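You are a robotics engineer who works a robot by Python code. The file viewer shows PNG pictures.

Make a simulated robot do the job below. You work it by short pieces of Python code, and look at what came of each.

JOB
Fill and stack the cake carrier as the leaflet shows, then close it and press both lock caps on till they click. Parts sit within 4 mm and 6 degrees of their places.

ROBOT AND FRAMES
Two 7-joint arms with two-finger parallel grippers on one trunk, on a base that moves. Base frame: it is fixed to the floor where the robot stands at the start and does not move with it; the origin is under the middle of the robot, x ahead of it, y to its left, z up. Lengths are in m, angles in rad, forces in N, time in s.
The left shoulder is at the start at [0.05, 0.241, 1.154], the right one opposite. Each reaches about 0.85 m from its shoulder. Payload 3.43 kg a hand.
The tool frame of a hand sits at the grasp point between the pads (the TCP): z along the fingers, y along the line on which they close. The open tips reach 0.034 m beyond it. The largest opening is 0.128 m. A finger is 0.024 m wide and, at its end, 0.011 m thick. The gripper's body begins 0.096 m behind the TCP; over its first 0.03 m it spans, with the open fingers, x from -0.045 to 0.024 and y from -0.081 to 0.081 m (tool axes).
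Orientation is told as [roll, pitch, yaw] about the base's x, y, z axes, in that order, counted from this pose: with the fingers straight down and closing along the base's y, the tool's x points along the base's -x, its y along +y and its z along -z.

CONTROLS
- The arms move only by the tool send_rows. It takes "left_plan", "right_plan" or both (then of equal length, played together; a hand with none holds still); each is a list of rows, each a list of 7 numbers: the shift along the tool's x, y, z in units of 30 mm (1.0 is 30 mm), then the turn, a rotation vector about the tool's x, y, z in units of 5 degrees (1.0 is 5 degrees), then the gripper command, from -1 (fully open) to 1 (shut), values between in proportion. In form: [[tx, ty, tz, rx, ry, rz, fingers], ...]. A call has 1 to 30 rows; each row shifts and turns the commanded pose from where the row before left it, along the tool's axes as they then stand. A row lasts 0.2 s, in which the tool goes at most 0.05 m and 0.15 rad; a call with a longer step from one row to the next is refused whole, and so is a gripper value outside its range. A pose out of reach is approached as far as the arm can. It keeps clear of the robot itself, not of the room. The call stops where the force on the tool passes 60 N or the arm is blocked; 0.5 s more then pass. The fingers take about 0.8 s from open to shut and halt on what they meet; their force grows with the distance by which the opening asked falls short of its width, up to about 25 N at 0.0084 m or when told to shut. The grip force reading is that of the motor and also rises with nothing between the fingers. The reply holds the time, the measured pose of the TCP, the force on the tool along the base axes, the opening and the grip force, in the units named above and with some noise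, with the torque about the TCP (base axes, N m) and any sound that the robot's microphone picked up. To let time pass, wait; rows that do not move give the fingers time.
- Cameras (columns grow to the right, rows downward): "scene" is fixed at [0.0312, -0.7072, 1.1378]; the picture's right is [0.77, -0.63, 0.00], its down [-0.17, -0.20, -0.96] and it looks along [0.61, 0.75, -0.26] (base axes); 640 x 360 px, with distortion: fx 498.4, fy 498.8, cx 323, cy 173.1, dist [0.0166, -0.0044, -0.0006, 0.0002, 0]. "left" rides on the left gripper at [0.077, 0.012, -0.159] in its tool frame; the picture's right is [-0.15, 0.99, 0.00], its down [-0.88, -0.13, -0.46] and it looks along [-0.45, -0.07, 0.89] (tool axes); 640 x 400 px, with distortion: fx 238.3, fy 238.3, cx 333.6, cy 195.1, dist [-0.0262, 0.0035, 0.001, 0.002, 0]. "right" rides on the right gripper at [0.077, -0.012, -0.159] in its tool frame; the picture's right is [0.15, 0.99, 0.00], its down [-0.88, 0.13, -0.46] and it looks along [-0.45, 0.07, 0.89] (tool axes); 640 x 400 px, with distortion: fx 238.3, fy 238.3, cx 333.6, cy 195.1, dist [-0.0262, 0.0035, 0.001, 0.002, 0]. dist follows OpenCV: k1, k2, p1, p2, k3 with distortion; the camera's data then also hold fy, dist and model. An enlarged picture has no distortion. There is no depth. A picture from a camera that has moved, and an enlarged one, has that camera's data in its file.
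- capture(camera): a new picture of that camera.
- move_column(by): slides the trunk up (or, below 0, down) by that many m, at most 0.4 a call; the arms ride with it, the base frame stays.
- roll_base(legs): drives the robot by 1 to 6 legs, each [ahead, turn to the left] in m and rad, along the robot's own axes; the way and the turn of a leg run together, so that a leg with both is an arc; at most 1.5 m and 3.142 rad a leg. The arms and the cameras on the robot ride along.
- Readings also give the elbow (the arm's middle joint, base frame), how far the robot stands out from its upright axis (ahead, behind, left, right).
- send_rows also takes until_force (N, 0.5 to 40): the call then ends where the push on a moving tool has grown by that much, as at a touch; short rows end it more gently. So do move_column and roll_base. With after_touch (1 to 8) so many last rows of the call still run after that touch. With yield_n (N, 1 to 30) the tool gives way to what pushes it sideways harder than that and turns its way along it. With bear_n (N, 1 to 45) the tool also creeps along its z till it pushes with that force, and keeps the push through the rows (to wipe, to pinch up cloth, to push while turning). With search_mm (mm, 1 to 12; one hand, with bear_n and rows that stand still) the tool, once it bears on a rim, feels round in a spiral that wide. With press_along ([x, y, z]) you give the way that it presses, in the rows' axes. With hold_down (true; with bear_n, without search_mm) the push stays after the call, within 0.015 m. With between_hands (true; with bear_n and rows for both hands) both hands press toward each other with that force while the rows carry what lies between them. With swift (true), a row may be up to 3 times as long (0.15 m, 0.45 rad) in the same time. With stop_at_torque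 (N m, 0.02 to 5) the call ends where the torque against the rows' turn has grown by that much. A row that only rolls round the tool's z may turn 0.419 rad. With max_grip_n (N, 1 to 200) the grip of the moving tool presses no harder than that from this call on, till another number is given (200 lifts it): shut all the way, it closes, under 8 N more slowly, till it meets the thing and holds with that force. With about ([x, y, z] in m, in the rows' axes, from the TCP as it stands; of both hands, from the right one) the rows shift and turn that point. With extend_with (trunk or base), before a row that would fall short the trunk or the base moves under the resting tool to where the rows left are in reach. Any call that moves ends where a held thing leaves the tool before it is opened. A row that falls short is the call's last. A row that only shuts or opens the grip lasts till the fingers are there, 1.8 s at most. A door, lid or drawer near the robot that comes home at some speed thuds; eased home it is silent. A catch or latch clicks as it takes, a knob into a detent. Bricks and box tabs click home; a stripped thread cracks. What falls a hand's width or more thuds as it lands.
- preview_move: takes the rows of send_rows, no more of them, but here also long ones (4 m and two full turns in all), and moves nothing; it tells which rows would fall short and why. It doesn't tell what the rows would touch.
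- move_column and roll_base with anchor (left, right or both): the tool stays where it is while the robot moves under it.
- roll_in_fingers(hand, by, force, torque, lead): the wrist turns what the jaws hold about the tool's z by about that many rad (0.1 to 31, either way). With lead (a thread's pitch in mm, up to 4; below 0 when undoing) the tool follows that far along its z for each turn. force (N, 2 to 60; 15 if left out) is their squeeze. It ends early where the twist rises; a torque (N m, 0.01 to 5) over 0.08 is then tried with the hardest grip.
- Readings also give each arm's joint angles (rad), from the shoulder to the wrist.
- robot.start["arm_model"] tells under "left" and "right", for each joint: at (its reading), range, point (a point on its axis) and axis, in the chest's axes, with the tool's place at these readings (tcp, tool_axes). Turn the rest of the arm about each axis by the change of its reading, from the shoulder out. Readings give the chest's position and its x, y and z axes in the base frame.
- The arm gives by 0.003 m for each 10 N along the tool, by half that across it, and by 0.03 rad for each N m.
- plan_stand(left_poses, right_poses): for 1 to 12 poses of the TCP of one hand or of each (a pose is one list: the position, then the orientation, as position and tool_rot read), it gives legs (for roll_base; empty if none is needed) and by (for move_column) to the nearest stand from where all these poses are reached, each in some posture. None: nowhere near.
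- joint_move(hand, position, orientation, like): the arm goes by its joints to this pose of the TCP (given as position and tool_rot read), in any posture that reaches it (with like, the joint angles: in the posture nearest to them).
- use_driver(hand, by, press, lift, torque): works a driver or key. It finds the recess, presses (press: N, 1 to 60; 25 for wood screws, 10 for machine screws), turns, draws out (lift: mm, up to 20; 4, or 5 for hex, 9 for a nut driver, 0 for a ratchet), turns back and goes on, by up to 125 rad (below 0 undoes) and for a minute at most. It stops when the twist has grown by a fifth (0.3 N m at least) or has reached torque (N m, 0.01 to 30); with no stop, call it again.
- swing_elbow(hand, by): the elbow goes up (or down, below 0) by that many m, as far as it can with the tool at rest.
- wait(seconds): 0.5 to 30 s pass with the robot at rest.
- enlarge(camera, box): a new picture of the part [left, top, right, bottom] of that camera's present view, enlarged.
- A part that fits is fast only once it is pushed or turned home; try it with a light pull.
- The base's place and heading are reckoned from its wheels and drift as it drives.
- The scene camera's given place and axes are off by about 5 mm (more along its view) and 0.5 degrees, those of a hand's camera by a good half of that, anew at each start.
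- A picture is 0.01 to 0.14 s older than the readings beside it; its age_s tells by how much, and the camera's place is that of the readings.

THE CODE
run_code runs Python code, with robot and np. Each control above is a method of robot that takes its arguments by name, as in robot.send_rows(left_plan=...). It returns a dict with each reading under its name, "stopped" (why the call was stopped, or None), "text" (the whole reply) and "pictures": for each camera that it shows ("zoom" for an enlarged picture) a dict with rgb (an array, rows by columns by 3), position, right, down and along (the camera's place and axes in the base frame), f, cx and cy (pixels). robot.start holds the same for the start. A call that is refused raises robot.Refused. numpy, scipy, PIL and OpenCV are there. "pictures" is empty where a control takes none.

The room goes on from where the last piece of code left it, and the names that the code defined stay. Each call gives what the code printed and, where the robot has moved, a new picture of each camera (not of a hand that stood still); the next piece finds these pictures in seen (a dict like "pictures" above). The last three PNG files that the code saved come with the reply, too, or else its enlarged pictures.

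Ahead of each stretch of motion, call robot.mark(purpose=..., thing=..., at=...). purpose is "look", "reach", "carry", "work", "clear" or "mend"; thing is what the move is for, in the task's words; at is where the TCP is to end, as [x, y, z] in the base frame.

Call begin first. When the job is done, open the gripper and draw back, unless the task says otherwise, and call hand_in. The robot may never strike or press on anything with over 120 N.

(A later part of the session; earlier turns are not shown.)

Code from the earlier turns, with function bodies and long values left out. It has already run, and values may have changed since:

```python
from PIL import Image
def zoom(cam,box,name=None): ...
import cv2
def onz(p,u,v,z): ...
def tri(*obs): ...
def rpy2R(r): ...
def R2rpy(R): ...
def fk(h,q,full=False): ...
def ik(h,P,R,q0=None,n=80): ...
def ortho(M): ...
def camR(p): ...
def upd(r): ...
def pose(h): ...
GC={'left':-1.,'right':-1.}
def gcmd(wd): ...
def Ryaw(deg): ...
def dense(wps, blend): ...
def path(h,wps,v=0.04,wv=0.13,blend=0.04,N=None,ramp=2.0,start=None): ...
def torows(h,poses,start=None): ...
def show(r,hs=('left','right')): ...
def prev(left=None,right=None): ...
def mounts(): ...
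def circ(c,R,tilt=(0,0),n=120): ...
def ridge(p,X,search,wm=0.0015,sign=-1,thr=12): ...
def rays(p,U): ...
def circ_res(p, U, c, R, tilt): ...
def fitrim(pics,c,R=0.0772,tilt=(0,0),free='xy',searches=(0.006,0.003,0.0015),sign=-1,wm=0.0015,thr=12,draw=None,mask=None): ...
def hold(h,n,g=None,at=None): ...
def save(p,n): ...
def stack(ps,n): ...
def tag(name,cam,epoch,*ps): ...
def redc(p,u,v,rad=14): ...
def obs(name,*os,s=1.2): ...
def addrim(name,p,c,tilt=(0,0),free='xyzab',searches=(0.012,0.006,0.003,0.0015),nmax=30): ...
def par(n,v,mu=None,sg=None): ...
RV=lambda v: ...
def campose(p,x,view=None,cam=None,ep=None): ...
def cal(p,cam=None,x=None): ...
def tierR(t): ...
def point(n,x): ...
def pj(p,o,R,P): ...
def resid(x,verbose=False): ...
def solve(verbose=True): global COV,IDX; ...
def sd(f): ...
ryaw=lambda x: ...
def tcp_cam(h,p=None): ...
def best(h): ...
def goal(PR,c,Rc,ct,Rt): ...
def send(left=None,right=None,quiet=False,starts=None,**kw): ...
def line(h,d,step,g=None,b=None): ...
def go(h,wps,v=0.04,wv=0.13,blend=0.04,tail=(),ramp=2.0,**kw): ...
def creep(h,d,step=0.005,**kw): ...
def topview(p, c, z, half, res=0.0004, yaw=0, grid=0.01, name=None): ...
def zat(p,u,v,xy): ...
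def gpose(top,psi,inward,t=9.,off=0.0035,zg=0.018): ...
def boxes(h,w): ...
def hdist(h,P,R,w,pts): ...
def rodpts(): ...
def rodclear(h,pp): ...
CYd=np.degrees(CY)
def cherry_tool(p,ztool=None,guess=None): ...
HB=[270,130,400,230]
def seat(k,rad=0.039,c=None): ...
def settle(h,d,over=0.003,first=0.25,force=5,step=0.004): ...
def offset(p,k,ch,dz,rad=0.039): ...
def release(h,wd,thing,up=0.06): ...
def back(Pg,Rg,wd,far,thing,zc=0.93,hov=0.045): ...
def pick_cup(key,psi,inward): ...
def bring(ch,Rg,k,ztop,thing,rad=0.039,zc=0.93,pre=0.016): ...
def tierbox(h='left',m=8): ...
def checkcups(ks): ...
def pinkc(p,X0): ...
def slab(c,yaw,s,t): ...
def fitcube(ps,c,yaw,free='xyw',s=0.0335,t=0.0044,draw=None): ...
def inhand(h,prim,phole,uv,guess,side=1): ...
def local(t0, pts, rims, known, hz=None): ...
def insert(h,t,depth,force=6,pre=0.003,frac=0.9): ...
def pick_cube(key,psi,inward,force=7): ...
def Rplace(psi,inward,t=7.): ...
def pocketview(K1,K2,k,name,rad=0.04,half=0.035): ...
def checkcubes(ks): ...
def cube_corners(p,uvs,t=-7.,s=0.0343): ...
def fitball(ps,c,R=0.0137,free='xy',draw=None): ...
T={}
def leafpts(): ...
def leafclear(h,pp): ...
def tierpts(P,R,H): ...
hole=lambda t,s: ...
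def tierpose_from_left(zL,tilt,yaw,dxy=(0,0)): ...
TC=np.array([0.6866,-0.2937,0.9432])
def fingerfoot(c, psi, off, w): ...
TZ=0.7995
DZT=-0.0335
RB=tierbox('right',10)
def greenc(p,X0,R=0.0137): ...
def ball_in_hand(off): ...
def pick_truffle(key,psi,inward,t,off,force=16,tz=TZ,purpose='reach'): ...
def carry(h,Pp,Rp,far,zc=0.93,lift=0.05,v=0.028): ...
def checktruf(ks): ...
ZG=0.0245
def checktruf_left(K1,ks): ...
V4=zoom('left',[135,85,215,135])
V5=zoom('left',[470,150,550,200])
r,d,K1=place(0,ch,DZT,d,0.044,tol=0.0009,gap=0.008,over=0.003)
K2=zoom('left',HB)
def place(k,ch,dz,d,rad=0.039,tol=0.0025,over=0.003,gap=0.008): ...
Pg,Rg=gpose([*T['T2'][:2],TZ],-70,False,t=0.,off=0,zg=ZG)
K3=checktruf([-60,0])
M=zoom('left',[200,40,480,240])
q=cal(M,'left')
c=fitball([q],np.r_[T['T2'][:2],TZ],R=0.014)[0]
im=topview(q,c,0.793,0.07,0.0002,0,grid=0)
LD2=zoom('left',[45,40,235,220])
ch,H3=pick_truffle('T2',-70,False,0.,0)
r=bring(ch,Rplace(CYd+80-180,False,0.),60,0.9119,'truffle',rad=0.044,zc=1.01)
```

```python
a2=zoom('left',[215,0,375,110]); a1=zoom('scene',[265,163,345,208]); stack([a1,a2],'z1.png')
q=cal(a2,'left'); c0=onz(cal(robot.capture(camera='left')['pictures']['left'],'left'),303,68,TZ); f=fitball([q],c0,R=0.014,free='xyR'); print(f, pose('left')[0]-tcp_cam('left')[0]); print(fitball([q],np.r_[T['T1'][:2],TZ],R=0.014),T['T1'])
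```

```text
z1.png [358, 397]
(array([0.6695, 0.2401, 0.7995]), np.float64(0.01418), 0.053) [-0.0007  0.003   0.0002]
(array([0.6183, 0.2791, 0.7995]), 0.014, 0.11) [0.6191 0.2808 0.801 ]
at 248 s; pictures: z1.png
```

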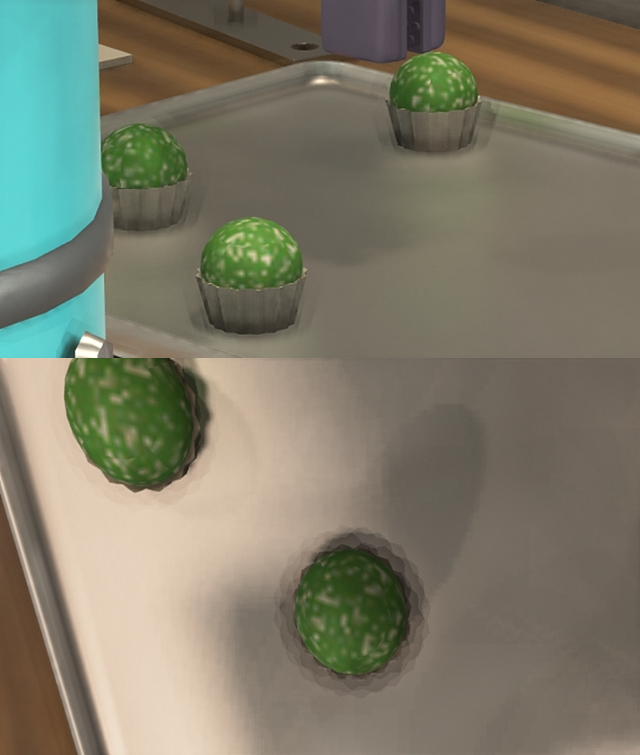

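```python
ZG=0.0225
def pick_truffle(key,psi,inward,t,off,force=16,tz=TZ,purpose='reach'):
    p=zoom('left',[230,90,440,240]); q=cal(p,'left'); dP=0.5*(pose('left')[0]-tcp_cam('left',p)[0])
    f=fitball([q],np.r_[T[key][:2],tz-dP[2]],R=0.014,free='xyR'); print(f)
    assert np.linalg.norm(f[0][:2]-T[key][:2])<0.006 and abs(f[1]-0.014)<0.001
    Pg,Rg=gpose([*(f[0]+dP)[:2],tz],psi,inward,t=t,off=off,zg=ZG)
    robot.mark(purpose=purpose,thing='truffle',at=list(map(float,Pg)))
    r=go('left',[(Pg+[0,0,0.025],Rg),(Pg,Rg)],v=0.015,blend=0.005,quiet=True)
    b=best('left'); e=b[0][2]-Pg[2]; print('height error',round(e,4))
    pp=[(b[0]-[0,0,e],b[1],GC['left']),(b[0]-[0,0,e],b[1],1.0)] if e>0.0012 else [(b[0],b[1],1.0)]
    r=send(left=pp,starts={'left':b},max_grip_n=force)
    H=zoom('left',HB); P,R=tcp_cam('left',H); zz=tz+0.5*(P[2]-pose('left')[0][2]); g=P+R@[off if inward else -off,0,ZG]
    f=fitball([cal(H,'left')],np.r_[g[:2],zz],R=0.014,free='xyR',draw='z3.png'); ch=R.T@(f[0]-P); print(f,'in tool',ch); ch[1]=0
    assert 0.025<r['left_grip_width']<0.032
    return ch,H
T['T2']=f[0]+[0,0.001,0]
Pg,Rg=gpose([*T['T2'][:2],TZ],-78,False,t=0.,off=0,zg=ZG)
robot.mark(purpose='mend',thing='truffle',at=list(map(float,Pg)))
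r=go('left',[(Pg+[0,0,0.055],Rg,gcmd(0.046)),(Pg+[0,0,0.042],Rg)],blend=0.01,v=0.02)
ch,H3=pick_truffle('T2',-78,False,0.,0,purpose='mend')
r=bring(ch,Rplace(CYd+80-180,False,0.),60,0.9119,'truffle',rad=0.044,zc=1.01); assert not r['stopped']
K1=zoom('left',tierbox()); K2=zoom('left',HB); stack([H3,K2],'z1.png'); save(K1,'z2.png')
d=offset(K1,60,ch,DZT,0.044)
```

```text
t 250.2 stopped: None
  left [0.6696, 0.243, 0.8639] [  0.23   0.   -78.27] F [0.5, -0.9, -0.1] M [0.01, -0.01, -0.03] w 0.0456 0.0 q [1.365, 1.506, -1.532, 1.998, 1.487, -1.422, -0.677]
   ["left joints allow a turn about the tool's z of: [2.269, -3.665]"]
(array([0.6681, 0.2415, 0.7989]), np.float64(0.01397), 0.07)
height error 0.0006
t 252.9 stopped: None
  left [0.6684, 0.2437, 0.8219] [  0.06   0.06 -77.75] F [-0.06, -0.11, 0.14] M [0.0, -0.02, -0.02] w 0.0285 14.2 q [1.283, 1.482, -1.58, 1.965, 1.428, -1.307, -0.665]
   ["left joints allow a turn about the tool's z of: [2.269, -3.665]"]
(array([0.6688, 0.2409, 0.8   ]), np.float64(0.01409), 0.086) in tool [-0.0018  0.0001  0.0229]
rows 26 rod clearance 0.0336
t 258.5 stopped: None
  left [0.7033, -0.252, 0.952] [  0.11   0.   -91.33] F [0.3, -0.4, -0.8] M [-0.01, -0.03, 0.01] w 0.0281 15.7 q [1.606, -0.007, -1.51, 1.197, 1.58, -1.639, -0.197]
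   ["left joints allow a turn about the tool's z of: [2.793, -3.142]"]
z1.png [397, 397]
tier (array([ 0.6856, -0.2949,  0.9432]), 0.0771, array([0., 0.]), [62], 0.037) to seat [-0.0011 -0.0002 -0.0177]
at 259 s; pictures: scene, left, z3.png, z1.png, z2.png
```

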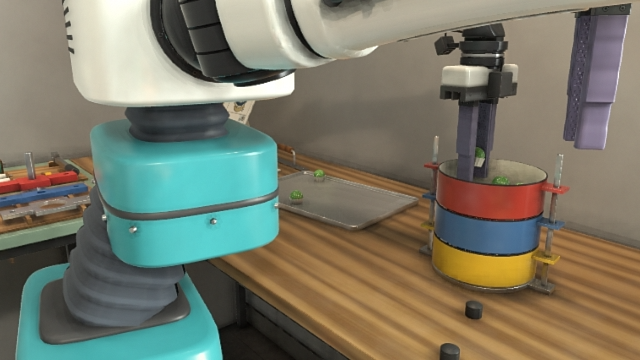

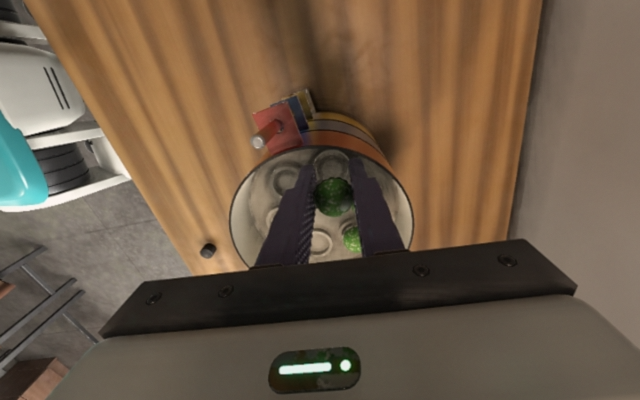

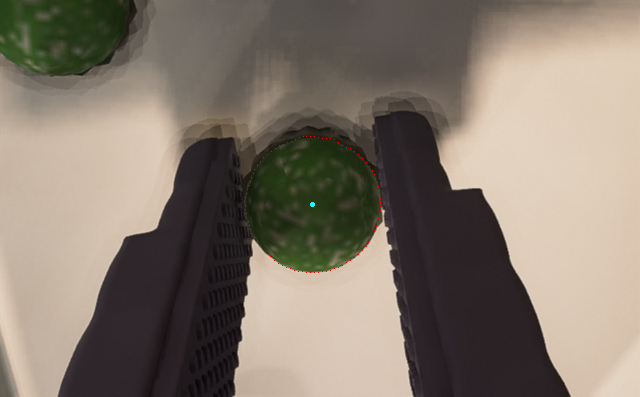

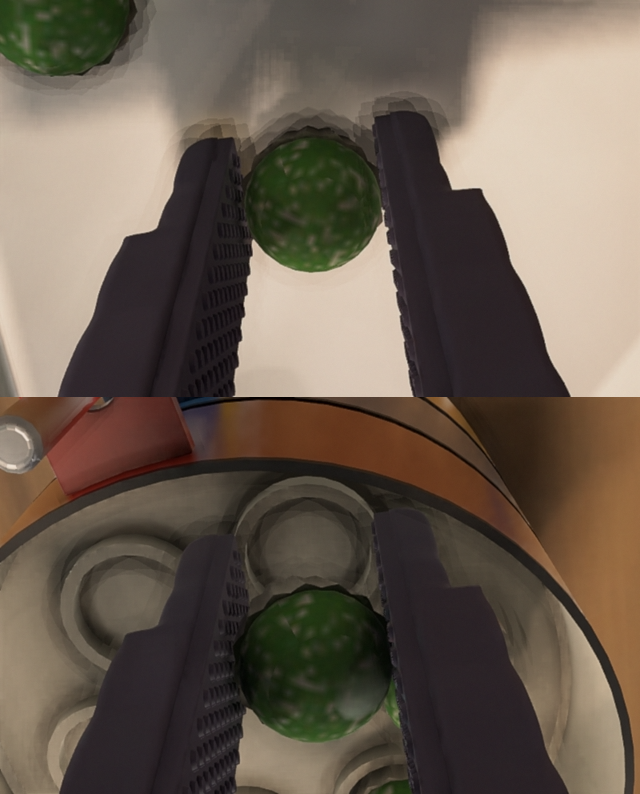

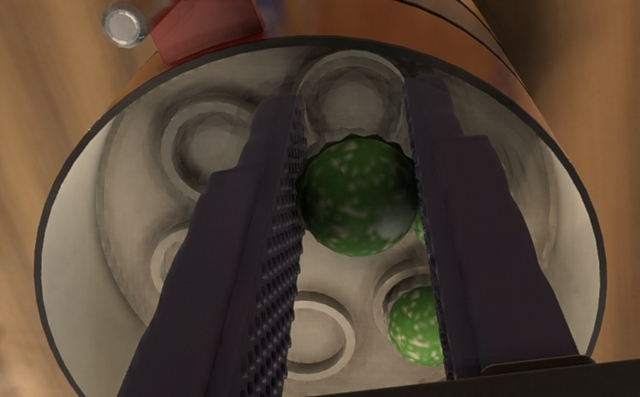

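```python
a1=zoom('scene',[440,135,520,180]); a2=zoom('right',[520,40,640,130]); stack([a1,a2],'z1.png')
P,R=tcp_cam('left'); qs=cal(a1,'scene'); ql=cal(K2,'left')
c,e=tri((qs,312,150),(ql,314,267)); print(c,e,R.T@(c-P))
f=fitball([ql],c,R=0.014,free='xyz',draw='z2.png'); print(f,R.T@(f[0]-P))
```

```text
z1.png [358, 397]
[ 0.7048 -0.2557  0.9576] [0.0032, 0.0032] [-0.0038  0.0023 -0.0073]
(array([ 0.7032, -0.2533,  0.9572]), 0.014, 0.263) [-0.0013  0.0007 -0.0069]
at 259 s; pictures: z1.png, z2.png
```

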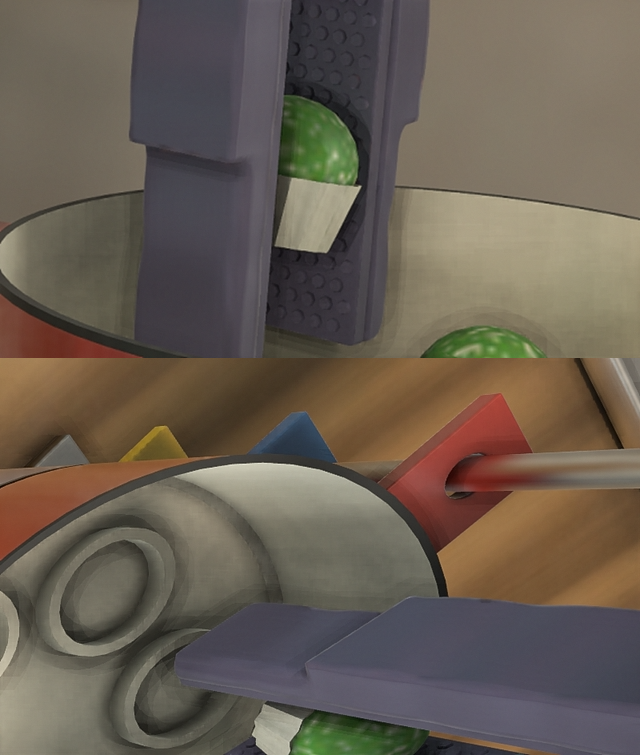

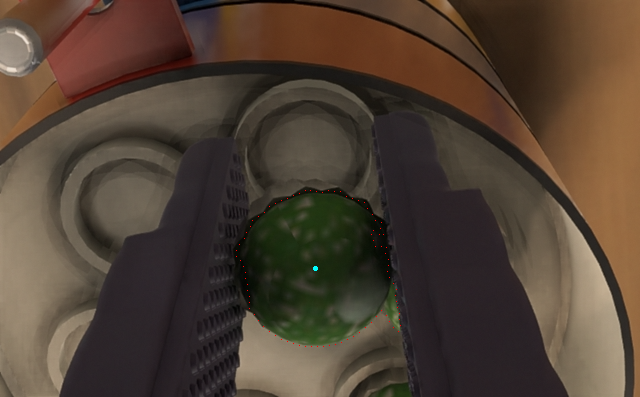

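```python
robot.mark(purpose='mend',thing='truffle',at=[0.7055,-0.251,0.937])
chs=np.array([-0.0013,0.0003,-0.0065]); AIM=np.array([0.0032,0.001,0])
def off2(p):
    c=fitrim([cal(p,'left')],TC,R=0.0771,free='xyz')[0]; P,R=tcp_cam('left',p)
    d=np.r_[seat(60,0.044,c),0]+AIM-(P+R@chs); d[2]=(c[2]-0.0418+0.034)-P[2]; print('to aim',d); return d
d=off2(K1); b=best('left'); Rn=Ryaw(-100)
pp=path('left',[(b[0]+[0.9*d[0],0.9*d[1],d[2]+0.004],Rn)],start=b,v=0.006,wv=0.06)
r=send(left=pp,starts={'left':b})
K1=zoom('left',tierbox()); K2=zoom('left',HB); d=off2(K1); a1=zoom('scene',[440,140,520,185]); stack([K2,a1],'z1.png')
```

```text
to aim [ 0.0018  0.0003 -0.0149]
t 259.8 stopped: None
  left [0.7028, -0.252, 0.9409] [ -0.17   0.11 -99.92] F [-0.1, 0.3, -0.4] M [0.03, -0.01, 0.01] w 0.0281 16.1 q [1.585, -0.012, -1.517, 1.19, 1.566, -1.63, -0.354]
   ["left joints allow a turn about the tool's z of: [2.618, -3.316]"]
to aim [ 0.0021  0.001  -0.004 ]
z1.png [397, 358]
at 260 s; pictures: scene, left, z1.png
```

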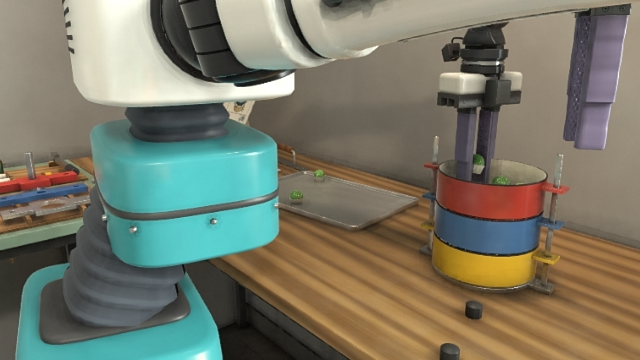

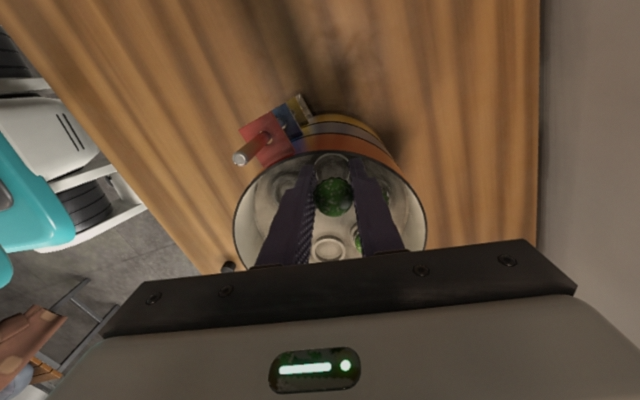

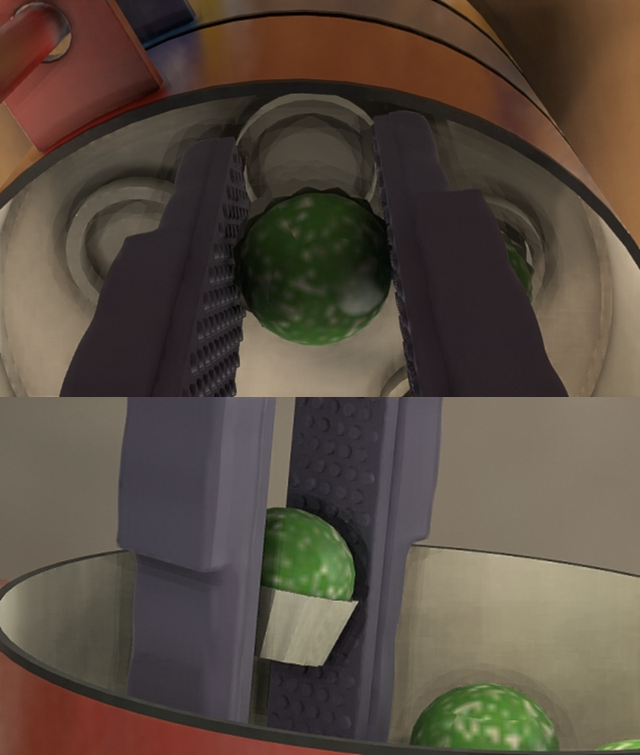

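```python
AIM=np.array([0.0026,0.0006,0]); d=off2(K1)
r=settle('left',d*[0.8,0.8,1],over=0.002,first=0.3,force=4,step=0.002)
K1=zoom('left',tierbox()); K2=zoom('left',HB); d=off2(K1); save(K2,'z1.png')
```

```text
to aim [ 0.0015  0.0006 -0.004 ]
t 260.9 stopped: None
  left [0.7059, -0.2494, 0.9363] [ -0.11   0.   -99.92] F [-0.4, -0.2, 3.9] M [-0.04, -0.05, 0.01] w 0.0281 16.0 q [1.574, -0.007, -1.518, 1.189, 1.557, -1.62, -0.361]
   ["left joints allow a turn about the tool's z of: [2.618, -3.316]"]
moved [ 0.003   0.0021 -0.0043] asked [ 0.0012  0.0005 -0.004 ]
to aim [-0.001  -0.0007  0.0008]
at 261 s; pictures: scene, left, z1.png
```

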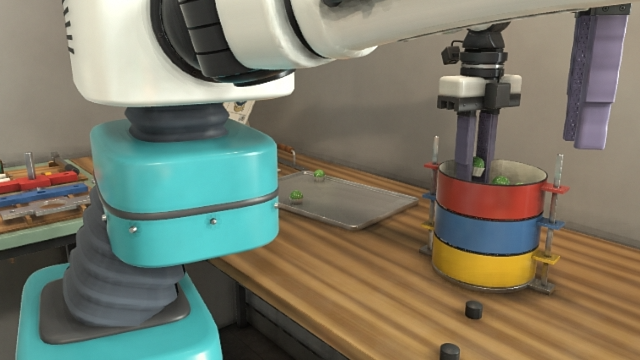

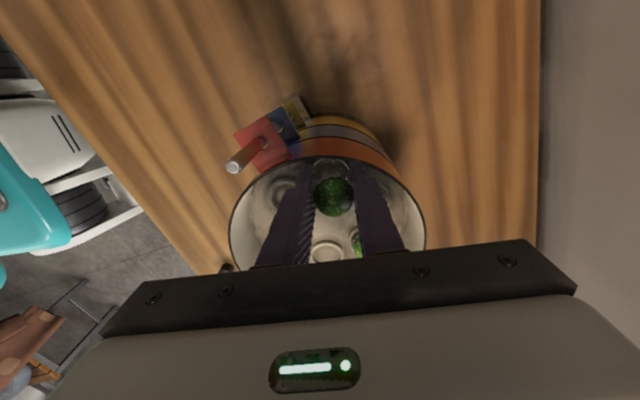

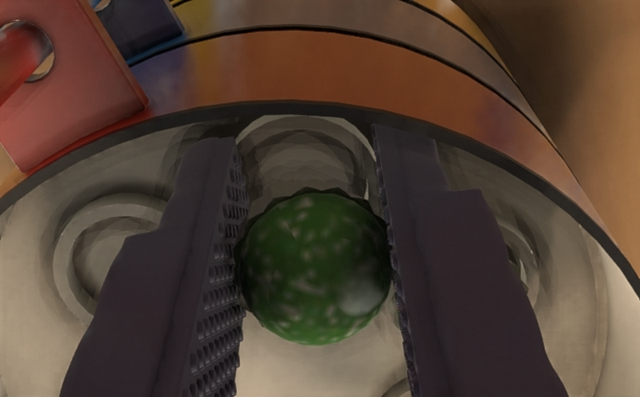

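```python
b=best('left'); g=gcmd(0.0345)
r=send(left=[(b[0],b[1],g)]*3,starts={'left':b})
K1=zoom('left',tierbox()); K2=zoom('left',HB); K3=zoom('right',[480,60,580,140]); stack([K2,K3],'z1.png'); checktruf_left(K1,[60])
```

```text
t 262.1 stopped: None
  left [0.7057, -0.2502, 0.9359] [  -0.23   -0.06 -100.1 ] F [-0.76, -0.41, 4.2] M [0.02, 0.06, -0.01] w 0.0343 0.5 q [1.574, -0.003, -1.518, 1.189, 1.559, -1.62, -0.363]
   ["left joints allow a turn about the tool's z of: [2.618, -3.316]"]
z1.png [397, 397]
60 off [ 0.0013 -0.0008] (np.float64(0.01439), 0.13)
at 262 s; pictures: scene, left, z1.png
```

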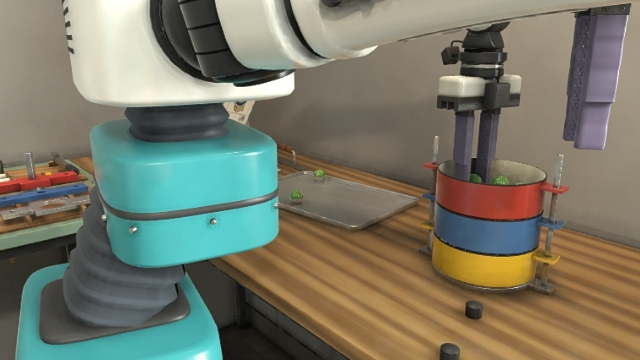

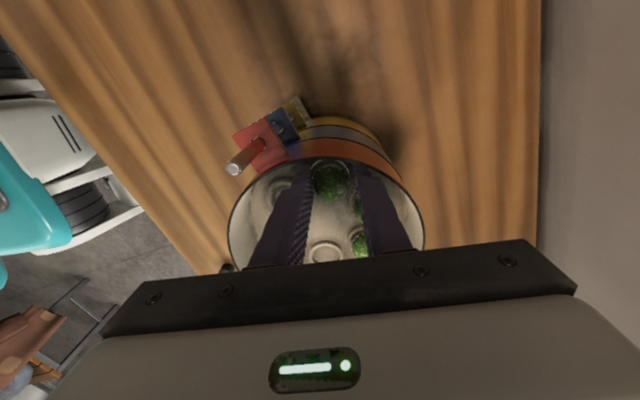

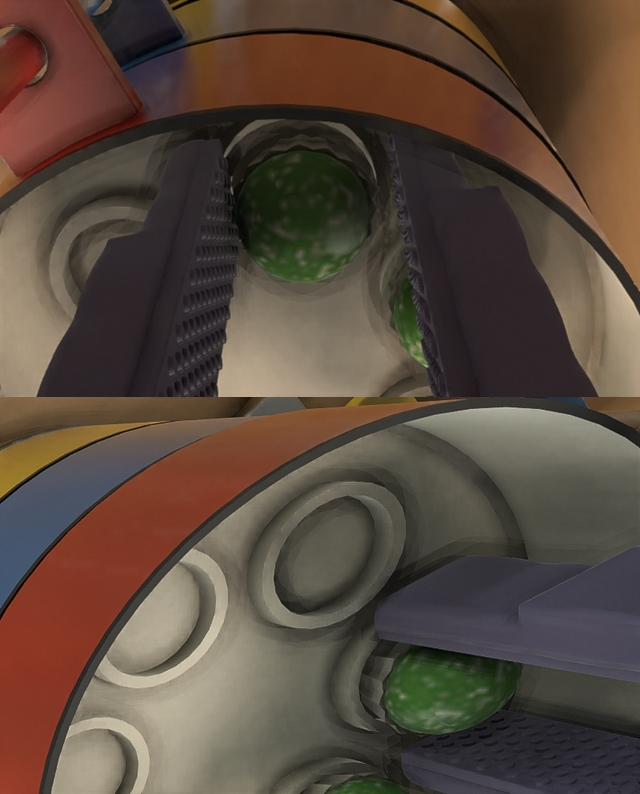

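```python
b=best('left'); g=gcmd(0.038); GC['left']=g; robot.mark(purpose='clear',thing='truffle',at=list(map(float,b[0]+[0,0,0.06])))
pp=[(b[0]+[-0.0005,0,0.002],b[1],g)]*2+path('left',[(b[0]+[-0.001,0,0.06],b[1])],start=(b[0]+[-0.0005,0,0.002],b[1]),v=0.02,ramp=1.5)
r=send(left=pp,starts={'left':b},quiet=True)
K1=zoom('left',tierbox()); checktruf_left(K1,[60])
Pg,Rg=gpose([*T['T4'][:2],TZ],8,False,t=0.,off=0,zg=ZG)
r=back(Pg,Rg,0.044,True,'truffle',zc=1.005,hov=0.042)
K3=checktruf([-60,0,60]); a1=zoom('scene',[450,155,530,200]); a2=zoom('right',[490,70,570,160]); stack([K1,a1],'z1.png'); save(a2,'z2.png')
M2=zoom('left',[200,40,480,240]); q=cal(M2,'left'); c=fitball([q],np.r_[T['T4'][:2],TZ],R=0.014)[0]; im=topview(q,c,0.793,0.05,0.0002,0,grid=0)
for x,y in fingerfoot(c,8,0,0.044): cv2.circle(im,(int(250-(y-c[1])/0.0002),int(250-(x-c[0])/0.0002)),2,(0,255,255),-1)
Image.fromarray(im).save('z3.png')
```

```text
60 off [ 0.0013 -0.0003] (np.float64(0.01434), 0.11)
rows 20 rod clearance 0.0209
t 268.3 stopped: None
  left [0.7876, 0.2539, 0.862] [0.   0.23 7.79] F [0.4, 0.1, -0.2] M [-0.01, -0.08, 0.01] w 0.0429 0.1 q [1.386, 1.189, -1.497, 1.464, 1.515, -1.466, 0.6]
   ["left joints allow a turn about the tool's z of: [3.491, -2.269]"]
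-60 off [0.0014 0.0013] (np.float64(0.01362), 0.22)
0 off [-0.0011  0.0006] (np.float64(0.01361), 0.27)
60 off [ 0.0015 -0.    ] (np.float64(0.01361), 0.243)
z1.png [397, 358]
at 268 s; pictures: scene, left, z1.png, z2.png, z3.png
```

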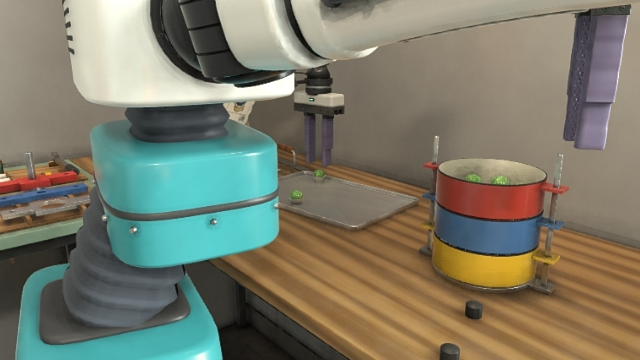

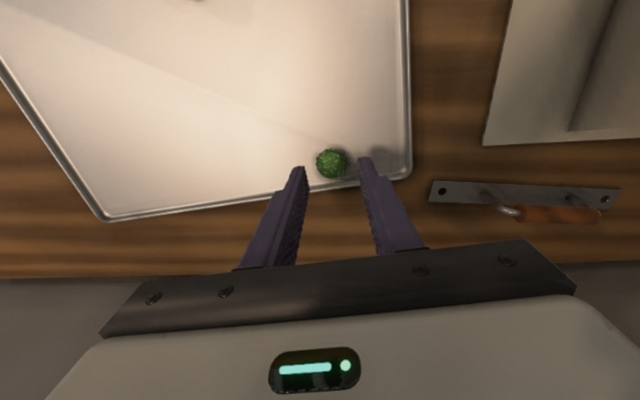

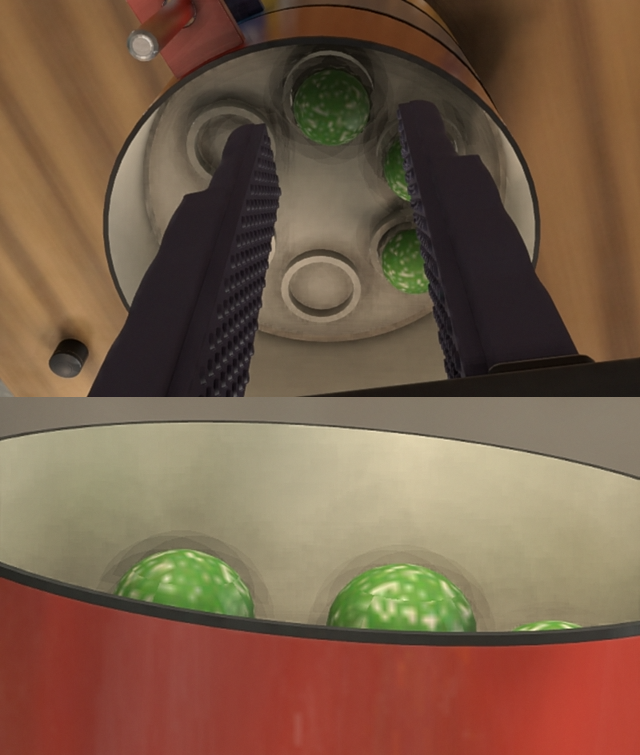

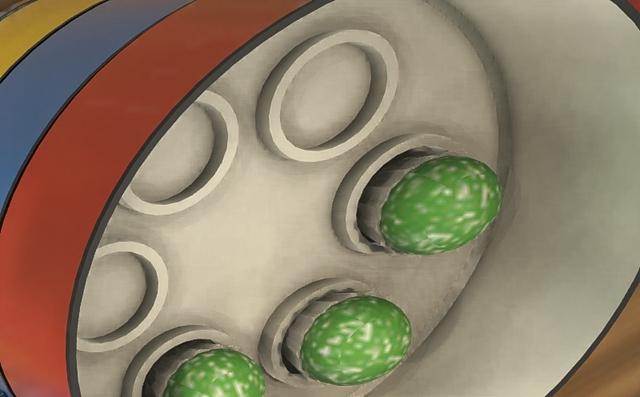

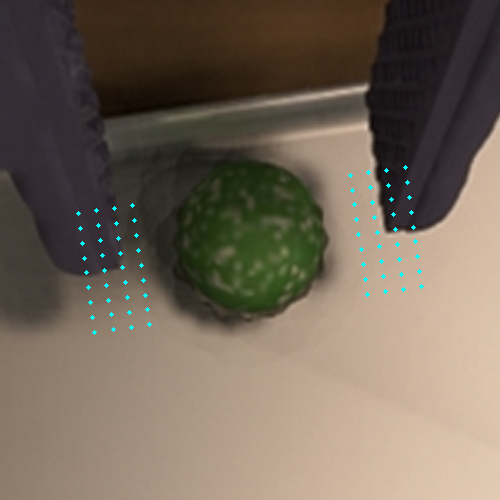

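```python
qs=cal(a1,'scene'); print([zat(qs,u,v,seat(k,0.044)+o)[2].round(4) for u,v,k,o in((186,152,60,[0.0014,0]),(402,166,0,[-0.001,0.0006]),(553,224,-60,[0.001,0.001]))])
HN3=zoom('left',[420,140,630,245]); HN3['dP']=0.5*(pose('left')[0]-tcp_cam('left')[0]); HN4=zoom('left',[420,165,500,215]); HN5=zoom('left',[555,175,635,225]); LF3=zoom('left',[470,0,640,160])
ch,H3=pick_truffle('T4',8,False,0.,0)
r=bring(ch,Rplace(CYd+140-180,False,0.),120,0.9119,'truffle',rad=0.044,zc=1.01); assert not r['stopped']
K1=zoom('left',tierbox()); K2=zoom('left',HB); stack([H3,K2],'z1.png'); save(K1,'z2.png')
d=offset(K1,120,ch,DZT,0.044)
```

```text
[np.float64(0.9248), np.float64(0.9248), np.float64(0.9249)]
(array([0.7904, 0.2504, 0.7992]), np.float64(0.01409), 0.159)
height error 0.0014
t 270.9 stopped: None
  left [0.7886, 0.2522, 0.8219] [0.11 0.17 8.37] F [-0.7, 0.1, -0.4] M [0.0, 0.0, -0.01] w 0.0286 15.0 q [1.346, 1.162, -1.567, 1.433, 1.51, -1.361, 0.613]
   ["left joints allow a turn about the tool's z of: [3.491, -2.269]"]
(array([0.7898, 0.2488, 0.7987]), np.float64(0.01404), 0.153) in tool [-0.0006  0.0003  0.0216]
rows 29 rod clearance 0.0366
t 277.1 stopped: None
  left [0.6572, -0.2579, 0.9531] [ -0.06  -0.29 -31.05] F [-0.6, 0.8, 0.1] M [0.0, -0.01, -0.02] w 0.0286 14.7 q [1.63, 0.0, -1.525, 1.363, 1.614, -1.625, 1.014]
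   ["left joints allow a turn about the tool's z of: [4.014, -1.92]"]
z1.png [397, 397]
tier (array([ 0.685 , -0.2957,  0.9437]), 0.0771, array([0., 0.]), [58], 0.033) to seat [ 0.0004 -0.0015 -0.02  ]
at 277 s; pictures: scene, left, z3.png, z1.png, z2.png
```

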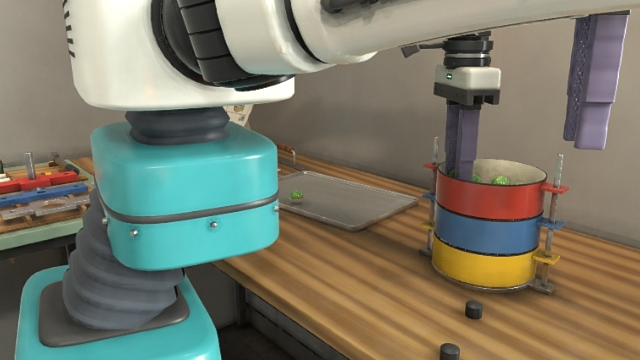

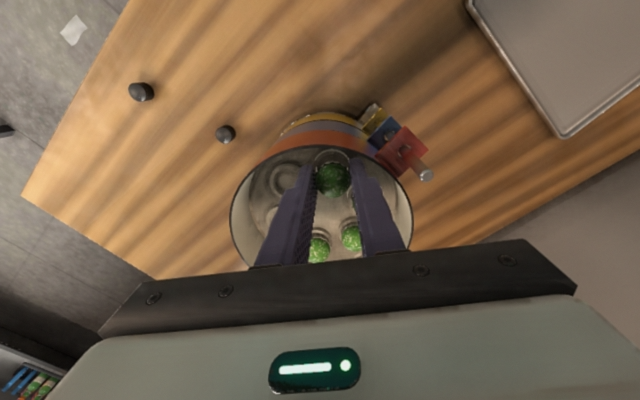

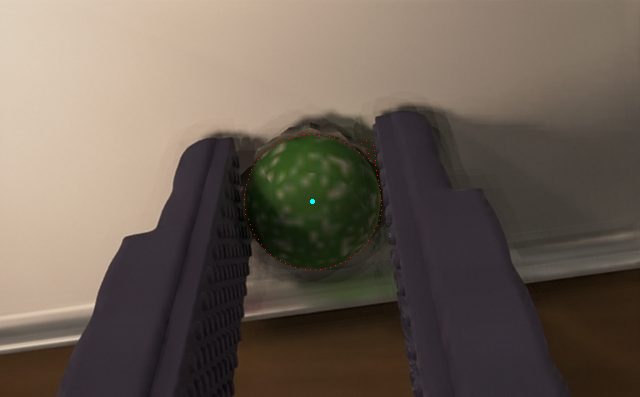

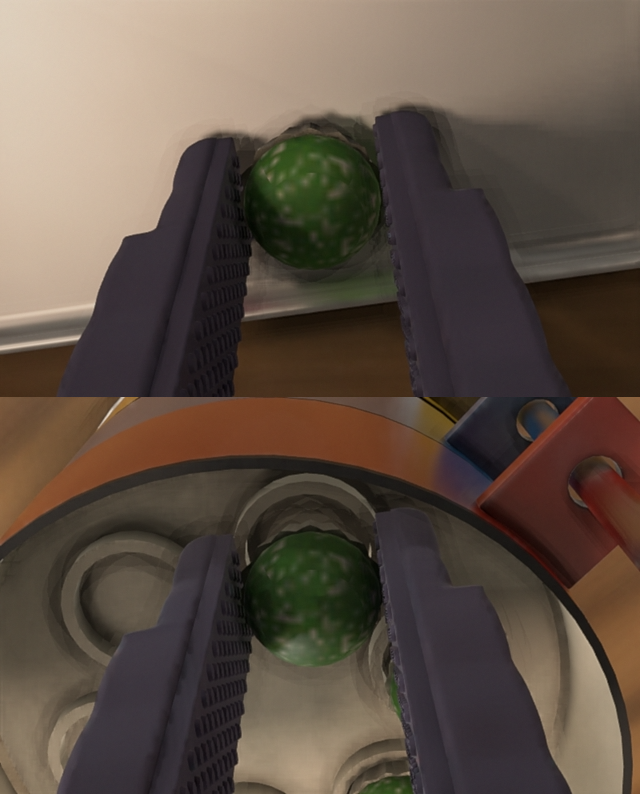

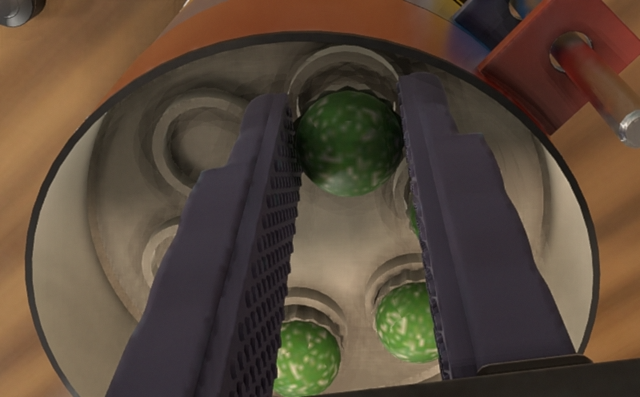

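```python
r,d,K1=place(120,ch,DZT,d,0.044,over=0.0)
K2=zoom('left',HB); save(K2,'z1.png')
```

```text
t 279.0 stopped: stopped in row 6 (left hand): the force on the tool changed by as much as was asked; the commanded pose now lies on the row's line, as far along as the tool got
  left [0.6562, -0.2599, 0.9355] [ -0.06  -0.29 -31.05] F [0.2, 1.3, 1.2] M [0.04, 0.01, -0.01] w 0.0286 13.9 q [1.599, -0.005, -1.541, 1.363, 1.588, -1.604, 1.016]
   ["left joints allow a turn about the tool's z of: [4.014, -1.92]", "stopped in row 6 (left hand): the force on the tool changed by as much as was asked; the commanded pose now lies on the row's line, as far along as the tool got"]
moved [-0.0007 -0.0019 -0.0172] asked [ 0.0004 -0.0013 -0.02  ]
tier (array([ 0.6852, -0.2959,  0.9438]), 0.0771, array([0., 0.]), [54], 0.035) to seat [ 0.001   0.     -0.0032]
at 279 s; pictures: scene, left, z1.png
```

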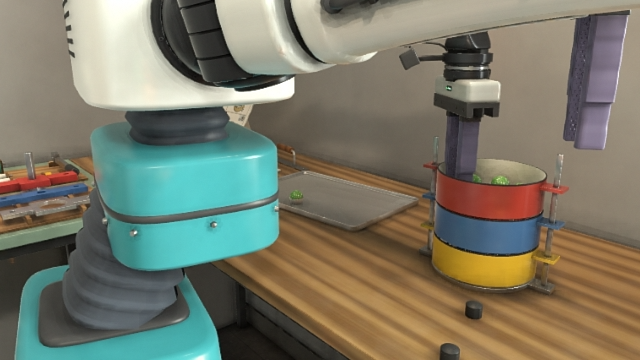

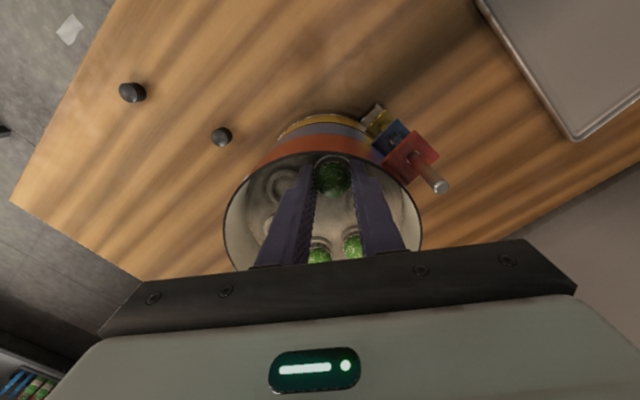

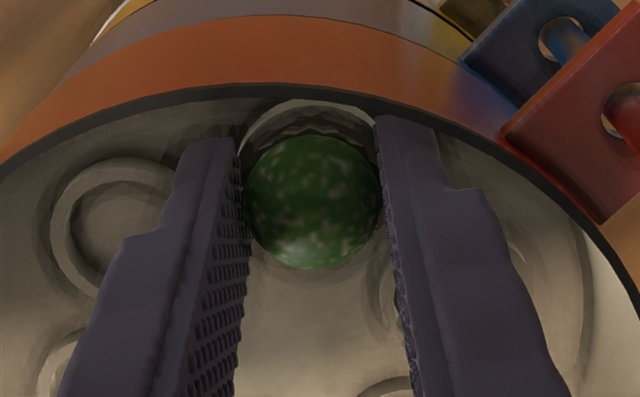

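```python
release('left',0.037,'truffle')
Pg,Rg=gpose([*T['T3'][:2],TZ],8,False,t=0.,off=0,zg=ZG)
r=back(Pg,Rg,0.044,False,'truffle',zc=1.005,hov=0.042)
K3=checktruf([-60,0,60,120])
ch,H3=pick_truffle('T3',8,False,0.,0)
r=bring(ch,Rplace(CYd+200-180,False,0.),180,0.9119,'truffle',rad=0.044,zc=1.01); assert not r['stopped']
K1=zoom('left',tierbox()); K2=zoom('left',HB); stack([H3,K2],'z1.png'); stack([K3,K1],'z2.png')
d=offset(K1,180,ch,DZT,0.044)
```

```text
rows 15 rod clearance 0.0215
t 284.3 stopped: None
  left [0.6393, 0.1471, 0.8664] [-0.06 -0.06  8.31] F [0.2, 0.2, -0.6] M [0.0, 0.0, 0.03] w 0.0433 0.0 q [1.363, 1.346, -1.52, 2.199, 1.442, -1.473, 1.192]
   ["left joints allow a turn about the tool's z of: [4.189, -1.745]"]
-60 off [0.0014 0.0012] (np.float64(0.01362), 0.224)
0 off [-0.0014  0.0005] (np.float64(0.01369), 0.229)
60 off [0.0015 0.    ] (np.float64(0.01359), 0.267)
120 off [-0.0005  0.0001] (np.float64(0.01379), 0.276)
(array([0.6396, 0.1434, 0.7995]), np.float64(0.01423), 0.201)
height error -0.0018
t 286.9 stopped: None
  left [0.6408, 0.1464, 0.8206] [0.06 0.   7.91] F [0.07, 0.03, -0.03] M [0.02, 0.0, 0.0] w 0.0288 14.4 q [1.354, 1.311, -1.663, 2.154, 1.353, -1.353, 1.199]
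   ["left joints allow a turn about the tool's z of: [4.189, -1.745]"]
(array([0.6399, 0.1446, 0.7991]), np.float64(0.01417), 0.183) in tool [0.001  0.0001 0.0207]
rows 25 rod clearance 0.048
t 292.4 stopped: None
  left [0.6438, -0.2985, 0.9485] [-0.23  0.11 28.76] F [0.4, 0.1, -0.2] M [0.01, -0.03, 0.0] w 0.0288 14.5 q [1.623, -0.138, -1.52, 1.222, 1.604, -1.625, 2.051]
   ["left joints allow a turn about the tool's z of: [5.061, -0.873]"]
z1.png [397, 397]
z2.png [397, 397]
tier (array([ 0.6857, -0.2971,  0.9434]), 0.0771, array([0., 0.]), [61], 0.029) to seat [-0.0014 -0.0021 -0.0168]
at 292 s; pictures: scene, left, z3.png, z1.png, z2.png
```

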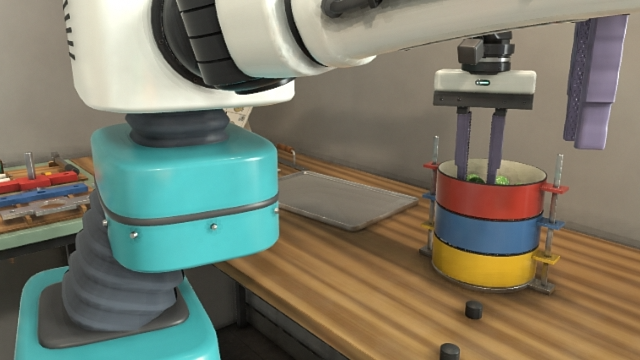

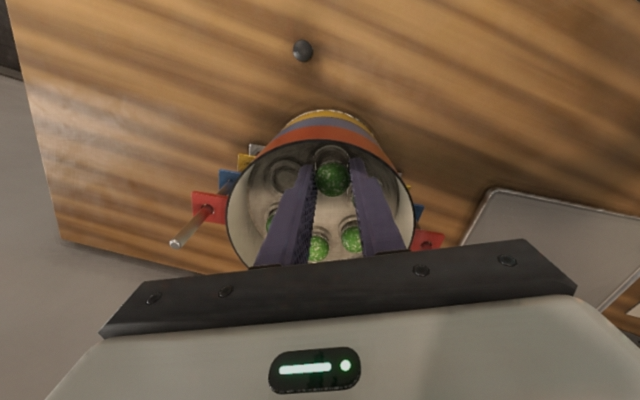

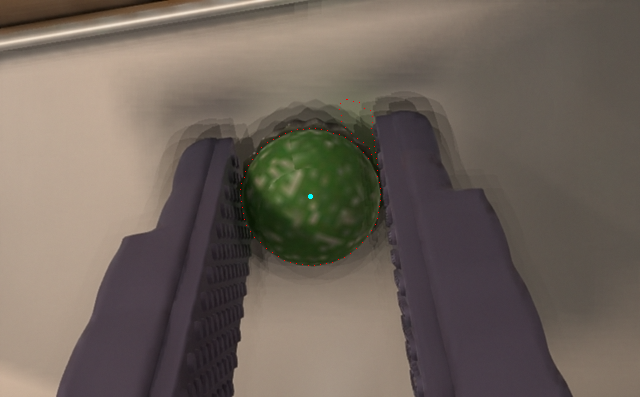

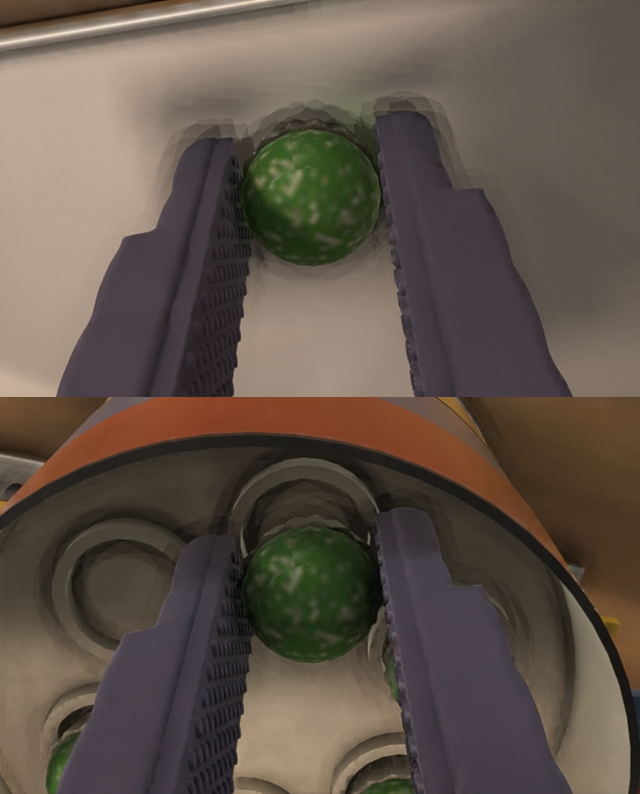

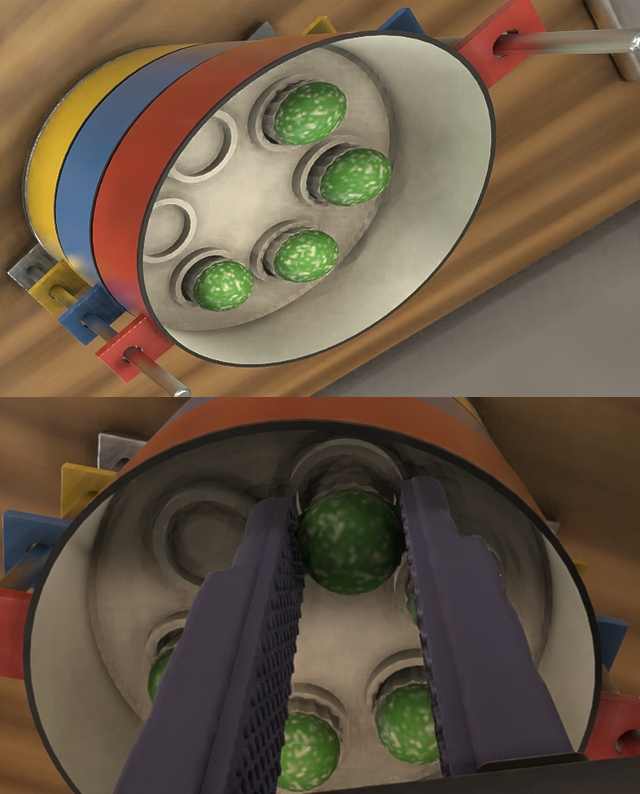

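```python
r,d,K1=place(180,ch,DZT,d,0.044,over=0.0,tol=0.003)
K2=zoom('left',HB); save(K2,'z1.png')
```

```text
t 294.1 stopped: stopped in row 5 (left hand): the force on the tool changed by as much as was asked; the commanded pose now lies on the row's line, as far along as the tool got
  left [0.6415, -0.3007, 0.9367] [-0.23  0.11 28.76] F [-0.5, 0.1, 0.7] M [0.01, -0.01, 0.03] w 0.0288 15.1 q [1.6, -0.143, -1.532, 1.222, 1.587, -1.609, 2.056]
   ["left joints allow a turn about the tool's z of: [5.061, -0.873]", "stopped in row 5 (left hand): the force on the tool changed by as much as was asked; the commanded pose now lies on the row's line, as far along as the tool got"]
moved [-0.0024 -0.0021 -0.0113] asked [-0.0012 -0.0018 -0.0168]
tier (array([ 0.685 , -0.2972,  0.9452]), 0.0771, array([0., 0.]), [53], 0.034) to seat [ 0.0005 -0.0001 -0.0042]
at 294 s; pictures: scene, left, z1.png
```

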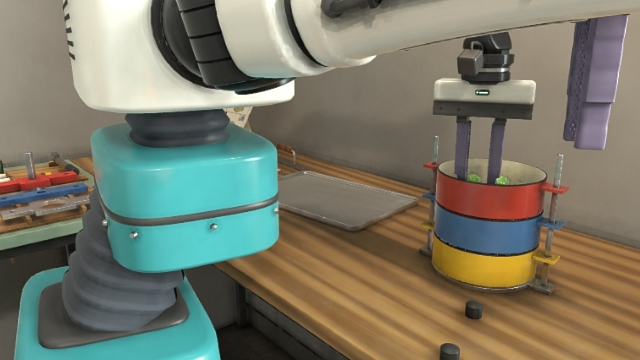

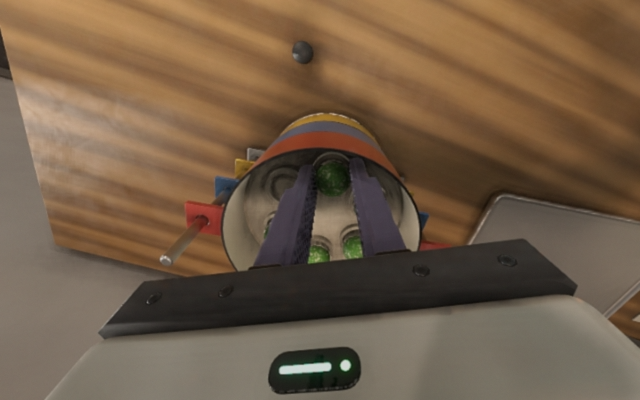

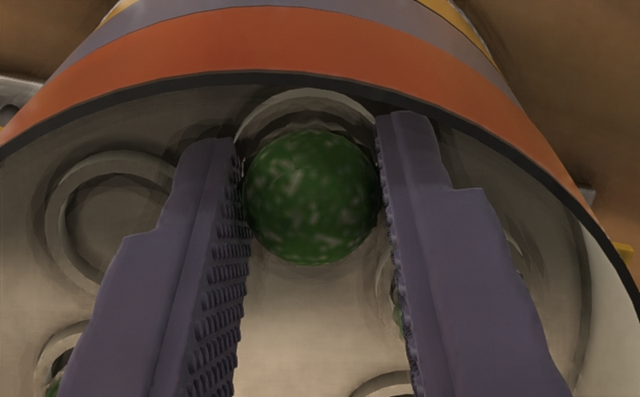

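```python
release('left',0.037,'truffle')
Pg,Rg=gpose([*T['T1'][:2],TZ],-82,True,t=0.,off=0.005,zg=ZG)
r=back(Pg,Rg,0.040,False,'truffle',zc=1.005,hov=0.042)
K3=checktruf([-60,0,60,120,180]); save(K3,'z2.png')
M2=zoom('left',[200,40,480,240]); q=cal(M2,'left'); c=fitball([q],np.r_[T['T1'][:2],TZ],R=0.014)[0]; im=topview(q,c,0.791,0.06,0.0002,0,grid=0)
for x,y in fingerfoot(c,-82,0.005,0.040): cv2.circle(im,(int(300-(y-c[1])/0.0002),int(300-(x-c[0])/0.0002)),2,(0,255,255),-1)
Image.fromarray(im).save('z1.png')
LD3=zoom('left',[90,50,290,250],'z3.png'); LD3['dP']=0.5*(pose('left')[0]-tcp_cam('left')[0])
```

```text
rows 21 rod clearance 0.0481
t 300.9 stopped: None
  left [0.6175, 0.276, 0.868] [  0.     0.17 -81.65] F [-0.2, -0.6, -0.5] M [0.0, 0.0, 0.0] w 0.0396 0.0 q [1.251, 1.724, -1.431, 2.14, 1.511, -1.4, -0.813]
   ["left joints allow a turn about the tool's z of: [2.094, -3.665]"]
-60 off [0.0015 0.0013] (np.float64(0.01357), 0.272)
0 off [-0.0012  0.0005] (np.float64(0.01366), 0.249)
60 off [ 0.0015 -0.    ] (np.float64(0.01363), 0.24)
120 off [-0.0005  0.0002] (np.float64(0.01378), 0.246)
180 off [ 0.0008 -0.0004] (np.float64(0.01394), 0.186)
at 301 s; pictures: scene, left, z2.png, z1.png, z3.png
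```

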